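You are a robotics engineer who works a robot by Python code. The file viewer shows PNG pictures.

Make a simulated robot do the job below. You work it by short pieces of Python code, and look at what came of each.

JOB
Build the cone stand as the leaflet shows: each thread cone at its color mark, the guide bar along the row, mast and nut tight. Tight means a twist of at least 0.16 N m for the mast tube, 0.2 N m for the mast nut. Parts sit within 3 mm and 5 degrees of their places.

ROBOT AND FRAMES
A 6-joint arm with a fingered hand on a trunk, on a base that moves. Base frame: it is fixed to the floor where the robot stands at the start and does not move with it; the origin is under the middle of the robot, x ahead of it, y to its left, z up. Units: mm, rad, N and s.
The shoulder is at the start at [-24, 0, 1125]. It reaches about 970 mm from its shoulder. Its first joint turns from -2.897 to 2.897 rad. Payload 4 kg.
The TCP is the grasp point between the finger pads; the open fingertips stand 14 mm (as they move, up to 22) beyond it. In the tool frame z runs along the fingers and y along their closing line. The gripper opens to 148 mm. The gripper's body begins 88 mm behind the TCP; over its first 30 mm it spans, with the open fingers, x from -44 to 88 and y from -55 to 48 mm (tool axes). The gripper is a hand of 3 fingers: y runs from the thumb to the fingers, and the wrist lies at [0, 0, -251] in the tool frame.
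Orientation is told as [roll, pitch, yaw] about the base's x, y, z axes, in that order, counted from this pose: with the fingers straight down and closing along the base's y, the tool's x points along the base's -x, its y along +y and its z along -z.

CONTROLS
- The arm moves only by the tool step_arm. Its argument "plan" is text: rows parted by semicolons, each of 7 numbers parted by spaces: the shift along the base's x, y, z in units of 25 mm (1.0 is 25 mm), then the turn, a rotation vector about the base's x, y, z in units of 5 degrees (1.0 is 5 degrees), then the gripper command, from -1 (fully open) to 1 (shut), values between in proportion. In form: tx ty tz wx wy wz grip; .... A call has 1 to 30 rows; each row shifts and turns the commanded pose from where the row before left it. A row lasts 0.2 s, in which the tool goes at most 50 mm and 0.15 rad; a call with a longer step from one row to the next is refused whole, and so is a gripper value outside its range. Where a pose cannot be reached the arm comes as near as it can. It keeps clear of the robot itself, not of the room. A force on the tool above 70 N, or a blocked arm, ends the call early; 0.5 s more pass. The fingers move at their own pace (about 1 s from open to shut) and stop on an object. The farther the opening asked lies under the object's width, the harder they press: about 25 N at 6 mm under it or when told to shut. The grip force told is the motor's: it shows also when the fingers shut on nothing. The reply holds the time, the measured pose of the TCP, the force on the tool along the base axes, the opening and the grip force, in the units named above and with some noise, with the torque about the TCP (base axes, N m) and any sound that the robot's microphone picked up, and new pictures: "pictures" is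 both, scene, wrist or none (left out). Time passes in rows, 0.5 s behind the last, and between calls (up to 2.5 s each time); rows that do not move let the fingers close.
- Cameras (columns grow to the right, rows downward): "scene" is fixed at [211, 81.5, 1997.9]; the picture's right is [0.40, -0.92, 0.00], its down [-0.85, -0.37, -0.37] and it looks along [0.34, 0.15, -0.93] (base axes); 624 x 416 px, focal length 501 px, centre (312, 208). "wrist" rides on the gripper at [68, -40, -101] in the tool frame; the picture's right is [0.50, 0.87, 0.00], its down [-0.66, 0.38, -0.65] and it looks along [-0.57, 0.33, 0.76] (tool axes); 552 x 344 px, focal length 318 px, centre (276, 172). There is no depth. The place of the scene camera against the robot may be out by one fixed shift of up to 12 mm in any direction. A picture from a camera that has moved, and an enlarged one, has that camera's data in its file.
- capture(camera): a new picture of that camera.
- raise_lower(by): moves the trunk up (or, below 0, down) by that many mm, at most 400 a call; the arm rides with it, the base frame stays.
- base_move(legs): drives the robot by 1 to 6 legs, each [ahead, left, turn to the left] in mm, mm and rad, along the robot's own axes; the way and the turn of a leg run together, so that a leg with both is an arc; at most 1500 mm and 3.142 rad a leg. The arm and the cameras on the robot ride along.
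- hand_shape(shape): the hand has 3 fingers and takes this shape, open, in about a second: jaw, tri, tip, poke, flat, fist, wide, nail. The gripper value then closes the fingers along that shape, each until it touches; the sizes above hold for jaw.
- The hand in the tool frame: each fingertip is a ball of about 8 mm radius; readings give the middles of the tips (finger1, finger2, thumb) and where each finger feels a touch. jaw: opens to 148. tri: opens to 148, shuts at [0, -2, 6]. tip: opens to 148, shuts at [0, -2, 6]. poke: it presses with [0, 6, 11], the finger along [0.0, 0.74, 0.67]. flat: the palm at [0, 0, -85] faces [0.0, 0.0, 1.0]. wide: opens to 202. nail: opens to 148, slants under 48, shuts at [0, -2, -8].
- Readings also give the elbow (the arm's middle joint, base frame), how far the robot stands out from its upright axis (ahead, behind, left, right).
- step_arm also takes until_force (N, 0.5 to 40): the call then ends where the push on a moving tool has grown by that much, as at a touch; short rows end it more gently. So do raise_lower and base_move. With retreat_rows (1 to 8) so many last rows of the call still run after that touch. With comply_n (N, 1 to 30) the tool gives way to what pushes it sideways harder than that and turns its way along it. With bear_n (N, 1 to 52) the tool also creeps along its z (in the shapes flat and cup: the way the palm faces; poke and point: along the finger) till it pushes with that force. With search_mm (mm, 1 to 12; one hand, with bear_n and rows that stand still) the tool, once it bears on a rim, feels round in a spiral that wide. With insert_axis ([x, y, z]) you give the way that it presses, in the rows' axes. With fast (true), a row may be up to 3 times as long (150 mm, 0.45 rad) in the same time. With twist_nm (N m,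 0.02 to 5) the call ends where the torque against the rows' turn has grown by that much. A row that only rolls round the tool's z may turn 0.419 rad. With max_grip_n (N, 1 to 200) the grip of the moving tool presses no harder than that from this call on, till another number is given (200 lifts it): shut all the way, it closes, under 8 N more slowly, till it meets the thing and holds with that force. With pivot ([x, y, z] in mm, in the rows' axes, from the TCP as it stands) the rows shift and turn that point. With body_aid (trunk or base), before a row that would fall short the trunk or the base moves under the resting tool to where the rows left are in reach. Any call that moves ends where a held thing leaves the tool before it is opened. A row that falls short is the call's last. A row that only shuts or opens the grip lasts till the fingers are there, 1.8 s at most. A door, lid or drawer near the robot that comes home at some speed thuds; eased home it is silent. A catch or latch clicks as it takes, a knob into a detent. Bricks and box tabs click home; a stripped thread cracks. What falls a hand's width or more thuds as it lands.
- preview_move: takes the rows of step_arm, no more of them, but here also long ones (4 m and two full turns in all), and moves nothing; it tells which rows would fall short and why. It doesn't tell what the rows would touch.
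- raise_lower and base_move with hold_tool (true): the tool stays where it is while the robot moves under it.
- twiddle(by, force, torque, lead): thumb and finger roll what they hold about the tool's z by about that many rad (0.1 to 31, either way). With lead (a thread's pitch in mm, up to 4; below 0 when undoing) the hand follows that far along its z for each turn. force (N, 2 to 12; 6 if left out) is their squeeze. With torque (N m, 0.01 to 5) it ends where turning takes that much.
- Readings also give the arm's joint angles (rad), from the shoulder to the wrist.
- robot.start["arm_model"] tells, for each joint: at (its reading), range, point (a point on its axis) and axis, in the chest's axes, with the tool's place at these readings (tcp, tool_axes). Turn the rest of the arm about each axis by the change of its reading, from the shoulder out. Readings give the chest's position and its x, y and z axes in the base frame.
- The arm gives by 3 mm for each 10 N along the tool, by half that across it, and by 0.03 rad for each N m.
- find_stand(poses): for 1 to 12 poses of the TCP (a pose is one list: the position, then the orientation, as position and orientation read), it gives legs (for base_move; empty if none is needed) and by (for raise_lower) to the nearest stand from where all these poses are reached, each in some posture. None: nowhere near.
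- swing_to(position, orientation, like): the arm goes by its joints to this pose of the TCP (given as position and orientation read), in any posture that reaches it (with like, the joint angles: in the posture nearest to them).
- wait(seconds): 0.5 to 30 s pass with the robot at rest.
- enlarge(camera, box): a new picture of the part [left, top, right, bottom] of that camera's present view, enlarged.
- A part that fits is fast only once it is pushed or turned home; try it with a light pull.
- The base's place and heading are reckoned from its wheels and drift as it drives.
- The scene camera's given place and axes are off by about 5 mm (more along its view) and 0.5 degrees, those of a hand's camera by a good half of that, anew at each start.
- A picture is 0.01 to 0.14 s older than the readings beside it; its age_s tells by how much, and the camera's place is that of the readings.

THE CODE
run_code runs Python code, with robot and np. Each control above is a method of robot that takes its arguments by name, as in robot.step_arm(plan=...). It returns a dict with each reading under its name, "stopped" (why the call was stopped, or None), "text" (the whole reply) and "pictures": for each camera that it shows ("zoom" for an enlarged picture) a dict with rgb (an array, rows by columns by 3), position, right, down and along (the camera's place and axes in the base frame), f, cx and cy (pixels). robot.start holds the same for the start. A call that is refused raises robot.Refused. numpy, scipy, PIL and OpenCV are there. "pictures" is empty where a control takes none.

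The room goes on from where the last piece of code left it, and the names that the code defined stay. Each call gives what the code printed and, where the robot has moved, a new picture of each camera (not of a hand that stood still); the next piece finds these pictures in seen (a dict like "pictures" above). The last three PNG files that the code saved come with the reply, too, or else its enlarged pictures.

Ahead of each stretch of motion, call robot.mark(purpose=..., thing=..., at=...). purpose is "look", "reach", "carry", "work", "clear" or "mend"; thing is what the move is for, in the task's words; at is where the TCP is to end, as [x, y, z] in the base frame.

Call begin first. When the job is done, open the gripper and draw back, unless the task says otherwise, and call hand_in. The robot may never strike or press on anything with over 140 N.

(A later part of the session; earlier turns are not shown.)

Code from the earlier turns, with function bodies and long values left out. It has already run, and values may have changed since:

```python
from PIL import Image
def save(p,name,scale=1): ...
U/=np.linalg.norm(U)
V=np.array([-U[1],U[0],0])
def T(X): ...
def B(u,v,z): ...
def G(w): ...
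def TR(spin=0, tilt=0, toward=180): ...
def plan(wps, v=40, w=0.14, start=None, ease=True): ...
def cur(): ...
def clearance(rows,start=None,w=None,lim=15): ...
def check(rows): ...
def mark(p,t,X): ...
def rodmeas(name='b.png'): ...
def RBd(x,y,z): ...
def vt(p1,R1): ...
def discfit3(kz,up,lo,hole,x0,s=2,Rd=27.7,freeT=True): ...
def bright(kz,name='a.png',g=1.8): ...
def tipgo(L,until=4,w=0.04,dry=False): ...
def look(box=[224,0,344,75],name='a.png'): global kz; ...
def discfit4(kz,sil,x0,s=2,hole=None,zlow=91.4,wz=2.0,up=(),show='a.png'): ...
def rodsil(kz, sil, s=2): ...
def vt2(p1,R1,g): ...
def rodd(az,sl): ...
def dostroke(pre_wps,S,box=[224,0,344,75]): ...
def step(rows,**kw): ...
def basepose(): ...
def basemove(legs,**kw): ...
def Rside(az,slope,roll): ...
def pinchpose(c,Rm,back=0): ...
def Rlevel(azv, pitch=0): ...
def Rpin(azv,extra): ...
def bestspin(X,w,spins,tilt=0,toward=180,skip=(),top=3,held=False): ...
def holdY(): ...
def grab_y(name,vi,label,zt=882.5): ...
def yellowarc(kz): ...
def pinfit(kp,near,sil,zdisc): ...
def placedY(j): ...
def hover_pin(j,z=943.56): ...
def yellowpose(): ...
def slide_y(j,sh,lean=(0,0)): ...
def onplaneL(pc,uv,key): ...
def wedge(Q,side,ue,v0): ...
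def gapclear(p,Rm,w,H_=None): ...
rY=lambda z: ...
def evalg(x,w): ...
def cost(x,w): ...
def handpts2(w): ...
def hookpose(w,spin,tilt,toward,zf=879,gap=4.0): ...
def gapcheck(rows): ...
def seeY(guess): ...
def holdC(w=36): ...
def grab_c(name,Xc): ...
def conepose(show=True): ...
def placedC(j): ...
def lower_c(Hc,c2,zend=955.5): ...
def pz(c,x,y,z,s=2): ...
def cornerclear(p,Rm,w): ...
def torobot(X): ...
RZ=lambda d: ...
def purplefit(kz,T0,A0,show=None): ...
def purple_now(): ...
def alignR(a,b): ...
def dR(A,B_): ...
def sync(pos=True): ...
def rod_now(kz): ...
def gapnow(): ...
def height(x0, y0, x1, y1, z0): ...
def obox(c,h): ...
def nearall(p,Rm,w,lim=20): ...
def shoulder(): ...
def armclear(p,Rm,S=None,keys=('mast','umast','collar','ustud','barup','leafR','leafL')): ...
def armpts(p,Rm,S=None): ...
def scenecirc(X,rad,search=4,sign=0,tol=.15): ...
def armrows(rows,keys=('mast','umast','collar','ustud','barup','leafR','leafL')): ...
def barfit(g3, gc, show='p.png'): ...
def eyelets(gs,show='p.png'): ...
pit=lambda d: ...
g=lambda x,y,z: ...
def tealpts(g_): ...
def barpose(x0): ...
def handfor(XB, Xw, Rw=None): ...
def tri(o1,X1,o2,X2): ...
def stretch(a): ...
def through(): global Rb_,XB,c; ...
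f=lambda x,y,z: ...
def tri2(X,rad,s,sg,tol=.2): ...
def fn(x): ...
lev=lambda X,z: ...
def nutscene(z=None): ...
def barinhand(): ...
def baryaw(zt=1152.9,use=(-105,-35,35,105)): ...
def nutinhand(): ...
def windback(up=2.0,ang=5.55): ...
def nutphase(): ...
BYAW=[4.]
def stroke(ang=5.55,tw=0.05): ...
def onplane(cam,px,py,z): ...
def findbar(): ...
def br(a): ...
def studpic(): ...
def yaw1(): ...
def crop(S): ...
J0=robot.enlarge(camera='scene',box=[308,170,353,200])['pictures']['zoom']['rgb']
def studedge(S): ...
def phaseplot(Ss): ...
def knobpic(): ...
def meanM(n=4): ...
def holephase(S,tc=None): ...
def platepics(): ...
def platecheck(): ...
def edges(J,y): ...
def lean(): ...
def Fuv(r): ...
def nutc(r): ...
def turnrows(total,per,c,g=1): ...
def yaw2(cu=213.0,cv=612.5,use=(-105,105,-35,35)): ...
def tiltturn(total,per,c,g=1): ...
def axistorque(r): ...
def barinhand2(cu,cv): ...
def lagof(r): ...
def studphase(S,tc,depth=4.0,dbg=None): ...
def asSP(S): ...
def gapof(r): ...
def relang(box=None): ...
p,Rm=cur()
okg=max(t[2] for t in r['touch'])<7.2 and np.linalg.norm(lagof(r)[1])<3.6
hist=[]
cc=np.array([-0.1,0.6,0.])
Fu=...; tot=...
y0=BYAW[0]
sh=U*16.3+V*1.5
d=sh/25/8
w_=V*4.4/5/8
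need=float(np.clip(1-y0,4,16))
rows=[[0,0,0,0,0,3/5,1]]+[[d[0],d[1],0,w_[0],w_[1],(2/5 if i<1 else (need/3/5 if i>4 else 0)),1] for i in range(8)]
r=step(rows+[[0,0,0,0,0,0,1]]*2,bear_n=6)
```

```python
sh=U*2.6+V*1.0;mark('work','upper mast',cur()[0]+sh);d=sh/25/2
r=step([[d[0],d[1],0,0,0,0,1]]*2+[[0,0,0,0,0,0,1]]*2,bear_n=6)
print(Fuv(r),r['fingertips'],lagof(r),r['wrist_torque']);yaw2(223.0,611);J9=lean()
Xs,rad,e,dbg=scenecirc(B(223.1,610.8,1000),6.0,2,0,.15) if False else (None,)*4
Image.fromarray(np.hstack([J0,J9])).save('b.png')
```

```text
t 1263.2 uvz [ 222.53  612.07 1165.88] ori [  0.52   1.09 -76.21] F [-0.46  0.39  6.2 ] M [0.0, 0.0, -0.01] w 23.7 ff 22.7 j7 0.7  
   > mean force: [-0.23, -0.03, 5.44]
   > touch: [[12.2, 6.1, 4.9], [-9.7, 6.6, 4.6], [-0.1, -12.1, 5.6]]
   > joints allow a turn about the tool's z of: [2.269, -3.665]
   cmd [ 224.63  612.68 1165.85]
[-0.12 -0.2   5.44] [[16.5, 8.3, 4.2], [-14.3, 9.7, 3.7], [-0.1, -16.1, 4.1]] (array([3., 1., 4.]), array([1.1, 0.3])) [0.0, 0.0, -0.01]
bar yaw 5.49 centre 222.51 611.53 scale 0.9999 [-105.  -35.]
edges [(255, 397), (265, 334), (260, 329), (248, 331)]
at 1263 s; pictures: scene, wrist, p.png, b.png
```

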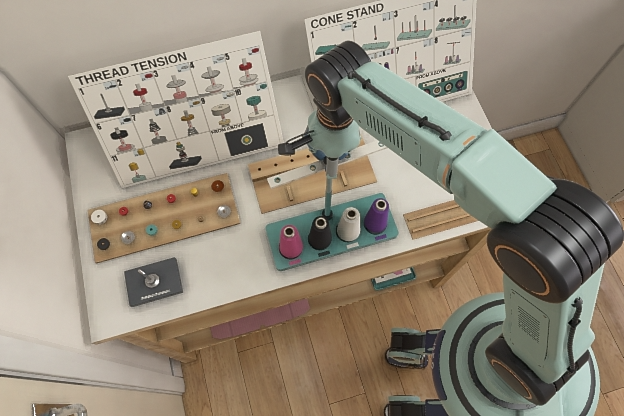

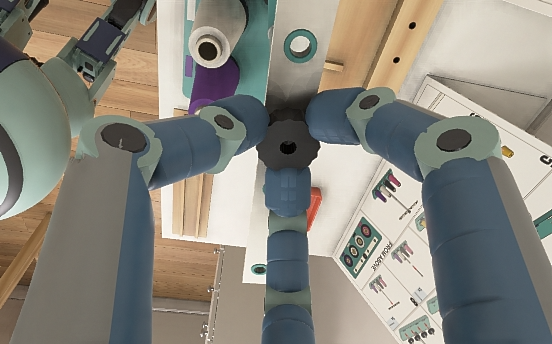

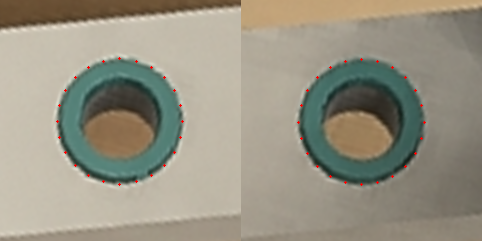

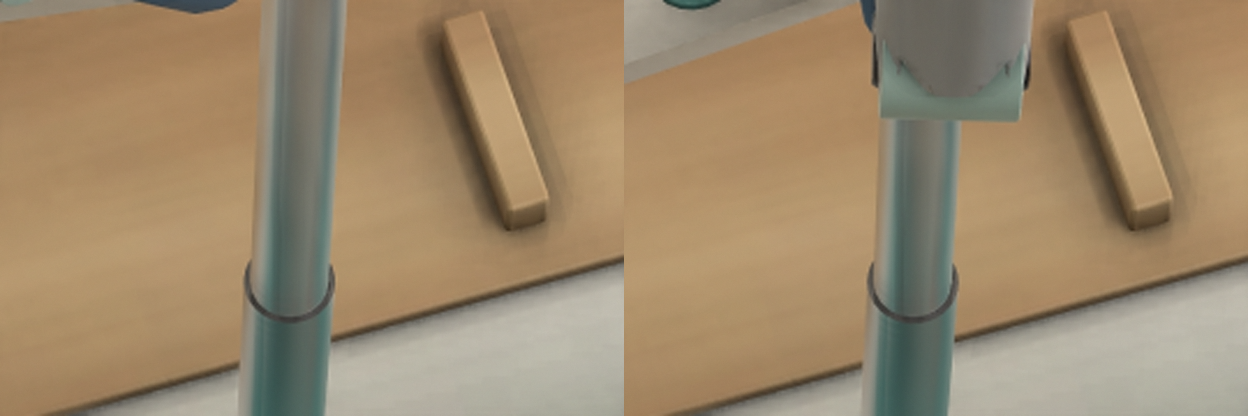

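```python
mark('work','guide bar',cur()[0])
rows=turnrows(-np.radians(4.6),0.03,np.array([1.0,0.3,0]))
for row in rows: row[0]+=(U[0]*0.4-V[0]*0.5)/25/len(rows);row[1]+=(U[1]*0.4-V[1]*0.5)/25/len(rows)
r=step(rows+[[0,0,0,0,0,0,1]]*4,bear_n=4)
print(Fuv(r),r['fingertips'],lagof(r),r['wrist_torque']);BYAW[0]=2;yaw2(223.0,611);J9=lean()
```

```text
t 1265.1 uvz [ 223.46  612.15 1165.37] ori [  0.4    1.32 -80.51] F [-0.68 -0.34  3.7 ] M [-0.028, -0.003, 0.06] w 23.6 ff 22.9 j7 0.773  
   > mean force: [-0.35, 0.07, 3.56]
   > touch: [[10.3, 5.7, 4.7], [-10.9, 7.3, 5.3], [-0.1, -12.3, 5.0]]
   > joints allow a turn about the tool's z of: [2.094, -3.665]
   cmd [ 224.98  612.12 1165.34]
[-0.28 -0.22  3.56] [[15.8, 8.8, 4.9], [-15.1, 9.0, 3.8], [0.0, -16.7, 4.8]] (array([ 2.,  2., -3.]), array([-0.8,  0.1])) [-0.02, 0.02, 0.06]
bar yaw 1.35 centre 222.96 611.13 scale 0.9996 [-105.  105.  -35.]
edges [(227, 366), (267, 336), (260, 329), (248, 331)]
at 1265 s; pictures: scene, wrist, p.png
```

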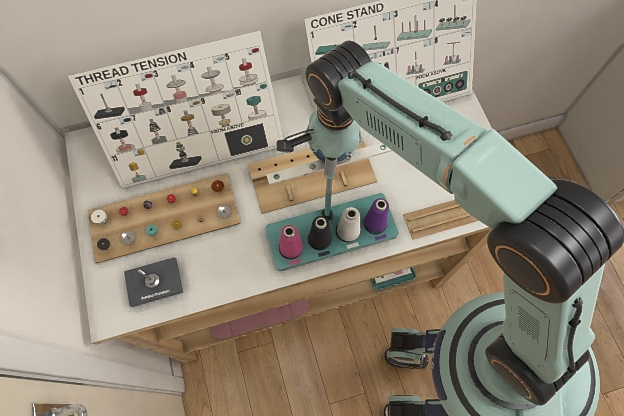

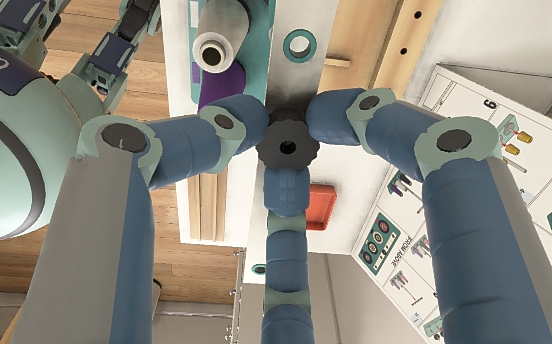

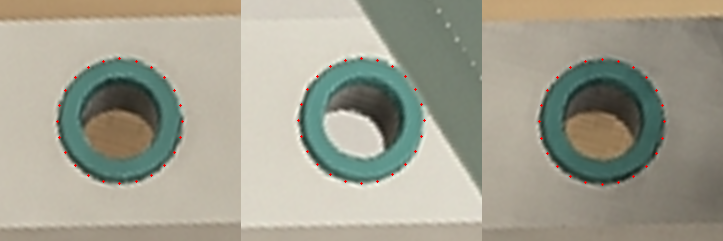

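```python
mark('clear','mast nut',cur()[0]+np.array([0,0,45.0]))
r=step([[0,0,3.0/25,0,0,0,G(40)],[0,0,4/25,0,0,0,G(44)],[0,0,10/25,0,0,0,G(50)],[0,0,16/25,0,0,0,G(56)],[0,0,12/25,0,0,0,G(60)]])
print(r['fingertips'],r.get('touch'));yaw2(223.0,611);J9=lean();platecheck()
```

```text
t 1267.2 uvz [ 224.8   611.47 1207.24] ori [  0.34   0.8  -81.03] F [-0.41  0.6   0.6 ] M [0.041, 0.018, 0.02] w 60.7 ff 0.0 j7 0.789  
   > joints allow a turn about the tool's z of: [2.094, -3.665]
   cmd [ 224.98  612.12 1210.34]
[[33.2, 19.0, 5.6], [-33.0, 19.8, 5.0], [0.2, -38.1, 6.7]] None
bar yaw -0.02 centre 223.43 610.69 scale 0.9988 [-105.  105.  -35.   35.]
edges [(272, 341), (269, 338), (261, 330), (247, 331)]
plate shift mm [(-0.05, 0.1, 0.95), (-0.01, 0.11, 0.96)]
at 1267 s; pictures: scene, wrist, p.png
```

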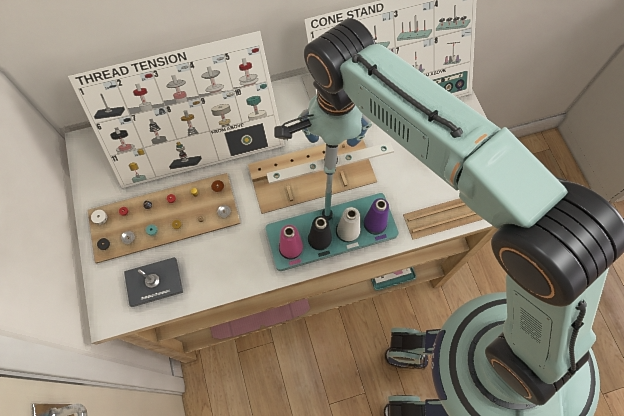

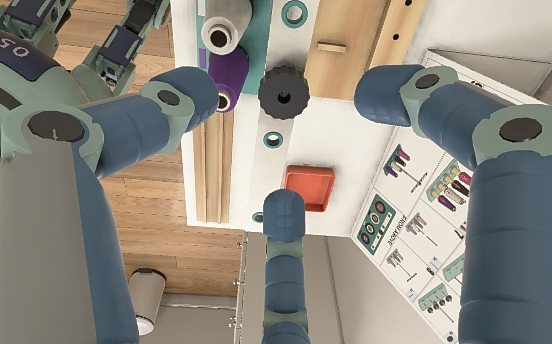

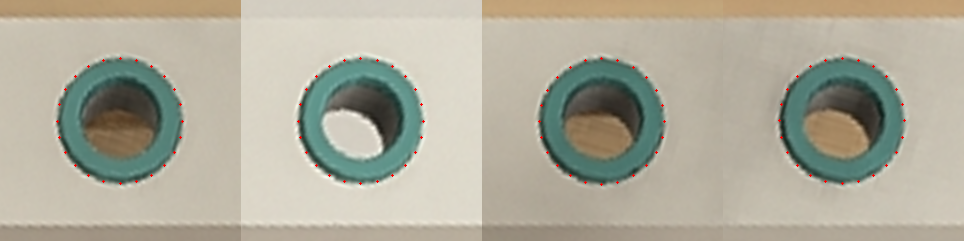

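```python
sync();X=B(400,520,1260);mark('clear','cone stand',X)
rows=plan([(X,TR(-81),-1,40)],40,0.14,ease=True);print(len(rows),clearance(rows));t=check(rows);print(t)
if 'every row' in t:
    r=step(rows)
    yaw2(223.0,611);J9=lean();platecheck()
    za=robot.enlarge(camera='scene',box=[240,135,420,275])['pictures']['zoom'];save(za,'a.png',2)
```

```text
7 {}
every row is in reach
t 1269.0 uvz [ 398.11  519.47 1261.97] ori [  0.23   0.17 -80.28] F [-0.37 -0.6   0.1 ] M [0.022, -0.005, 0.0] w 145.9 ff 0.2 j7 0.382  
   > joints allow a turn about the tool's z of: [2.618, -3.316]
   cmd [ 400.  520. 1260.]
bar yaw -0.01 centre 223.44 610.69 scale 0.9987 [-105.  105.  -35.   35.]
edges [(272, 341), (269, 338), (261, 330), (247, 331)]
plate shift mm [(-0.04, 0.1, 0.95), (-0.01, 0.11, 0.95)]
at 1269 s; pictures: scene, wrist, p.png, a.png
```

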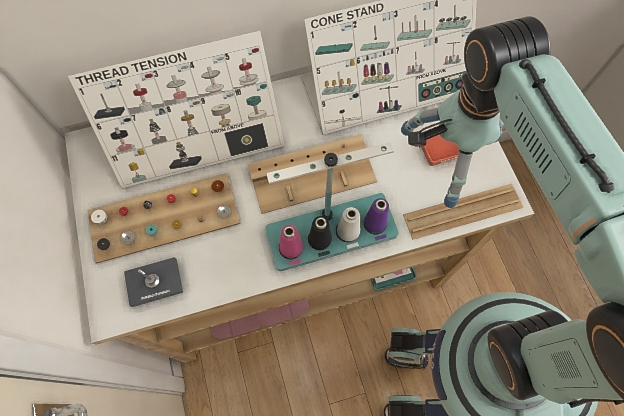

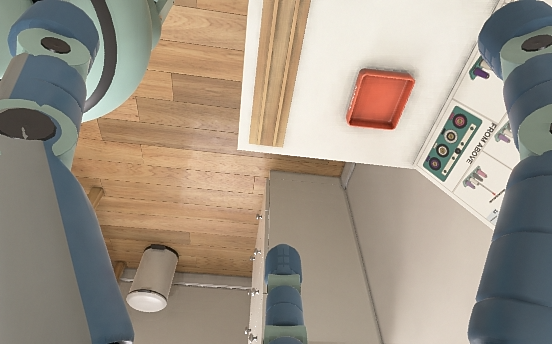

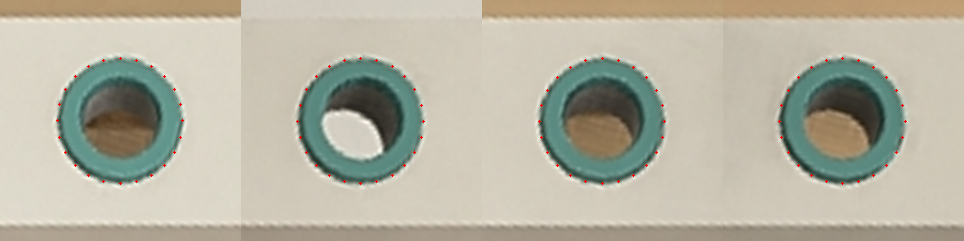

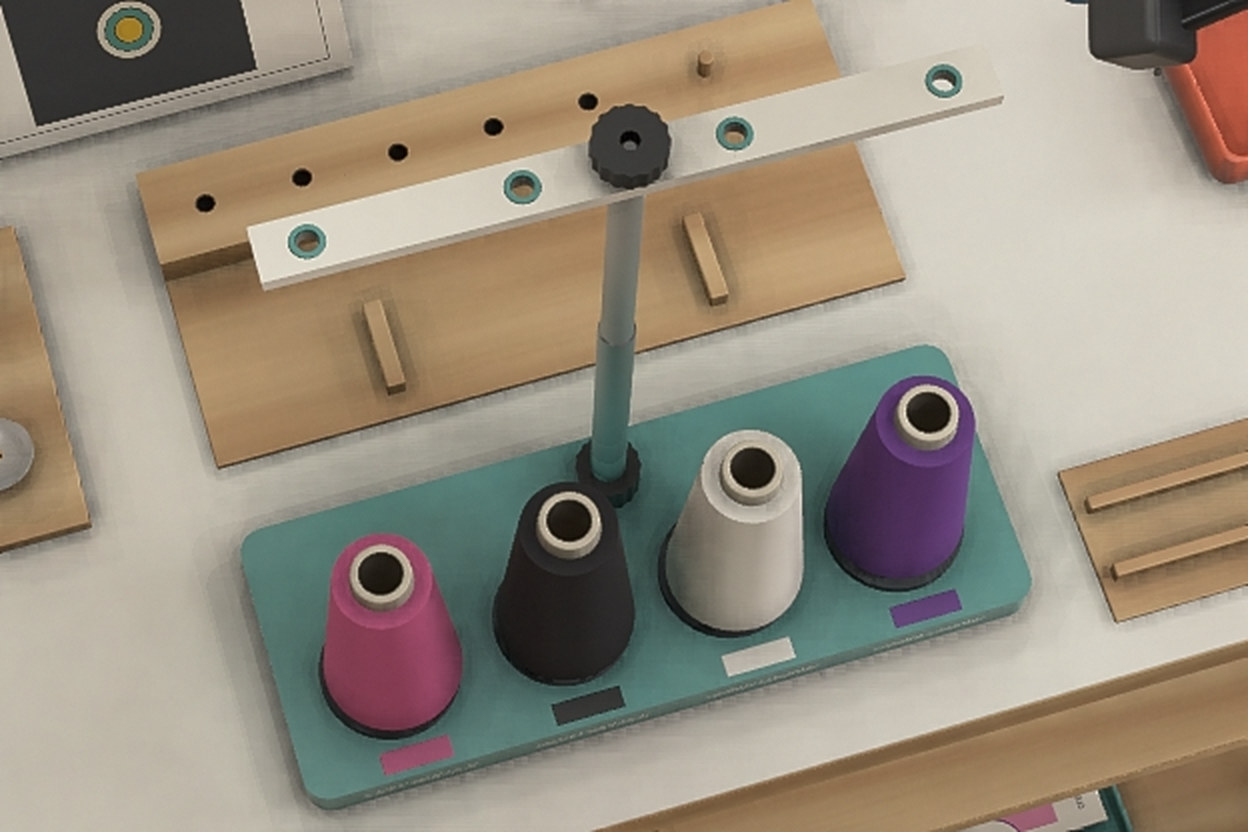

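```python
H=[np.array([119.1,557.2])+(np.array([329.0,560.7])-[119.1,557.2])*i/3 for i in range(4)];tops=[];ims=[]
for h in H:
    best=None
    for rad in (7.0,7.5,8.0):
        try:
            Xs,r2,e2,d2=scenecirc(B(h[0],h[1],988.7),rad,3.5,1,.15)
            if best is None or e2<best[2]: best=(Xs,r2,e2,d2)
        except Exception as ex: pass
    Xs,r2,e2,d2=best;tops.append(T(Xs)[:2]);ims.append(np.array(Image.fromarray(d2).resize((240,240))));print('cone top off axis',(T(Xs)[:2]-h).round(2),round(r2,2),round(e2,3))
tops=np.array(tops);print('row by cone tops',np.degrees(np.arctan(np.polyfit(tops[:,0],tops[:,1],1)[0])).round(2))
Image.fromarray(np.hstack(ims)).save('p.png')
now=robot.capture(camera='scene')['pictures']['scene']['rgb'];st=robot.start['pictures']['scene']['rgb']
Image.fromarray(np.vstack([st,now])).resize((936,1248),Image.LANCZOS).save('b.png')
zl=robot.enlarge(camera='scene',box=[300,0,490,135])['pictures']['zoom'];save(zl,'c.png',2)
```

```text
cone top off axis [ 0.86 -1.39] 8.2 0.021
cone top off axis [ 1.24 -1.32] 8.2 0.019
cone top off axis [ 0.86 -1.03] 8.2 0.024
cone top off axis [-0.97  1.3 ] 8.19 0.023
row by cone tops 1.65
at 1269 s; pictures: p.png, b.png, c.png
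```

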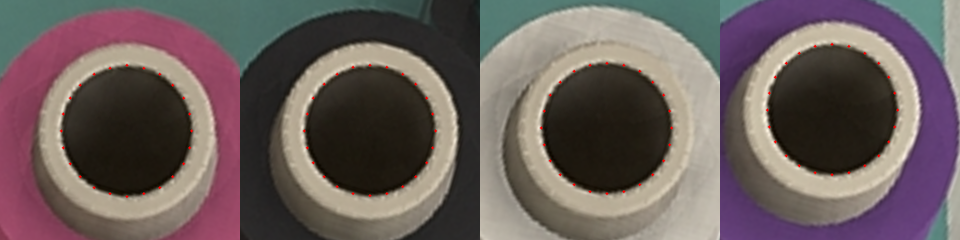

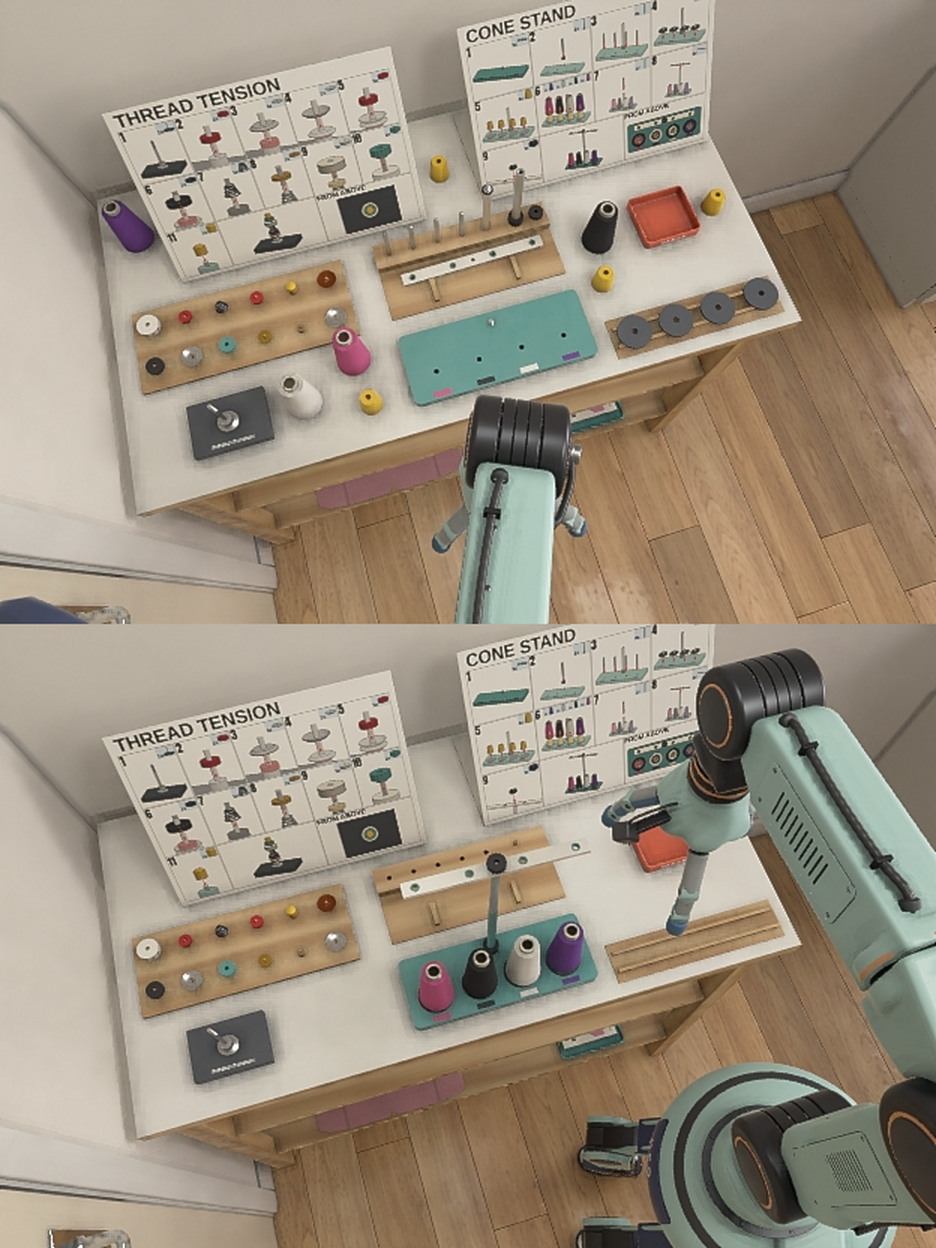

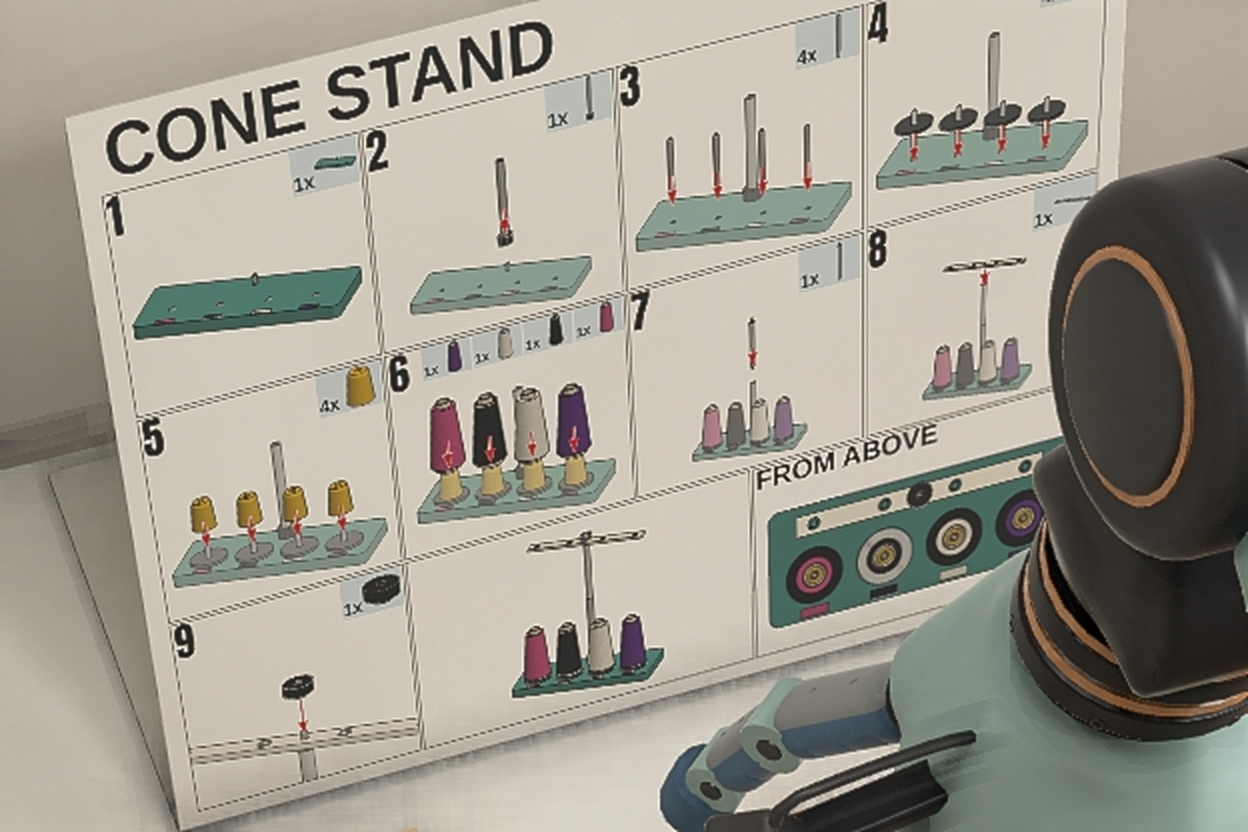

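Request:
hand_in()

```text
Handed in.
```

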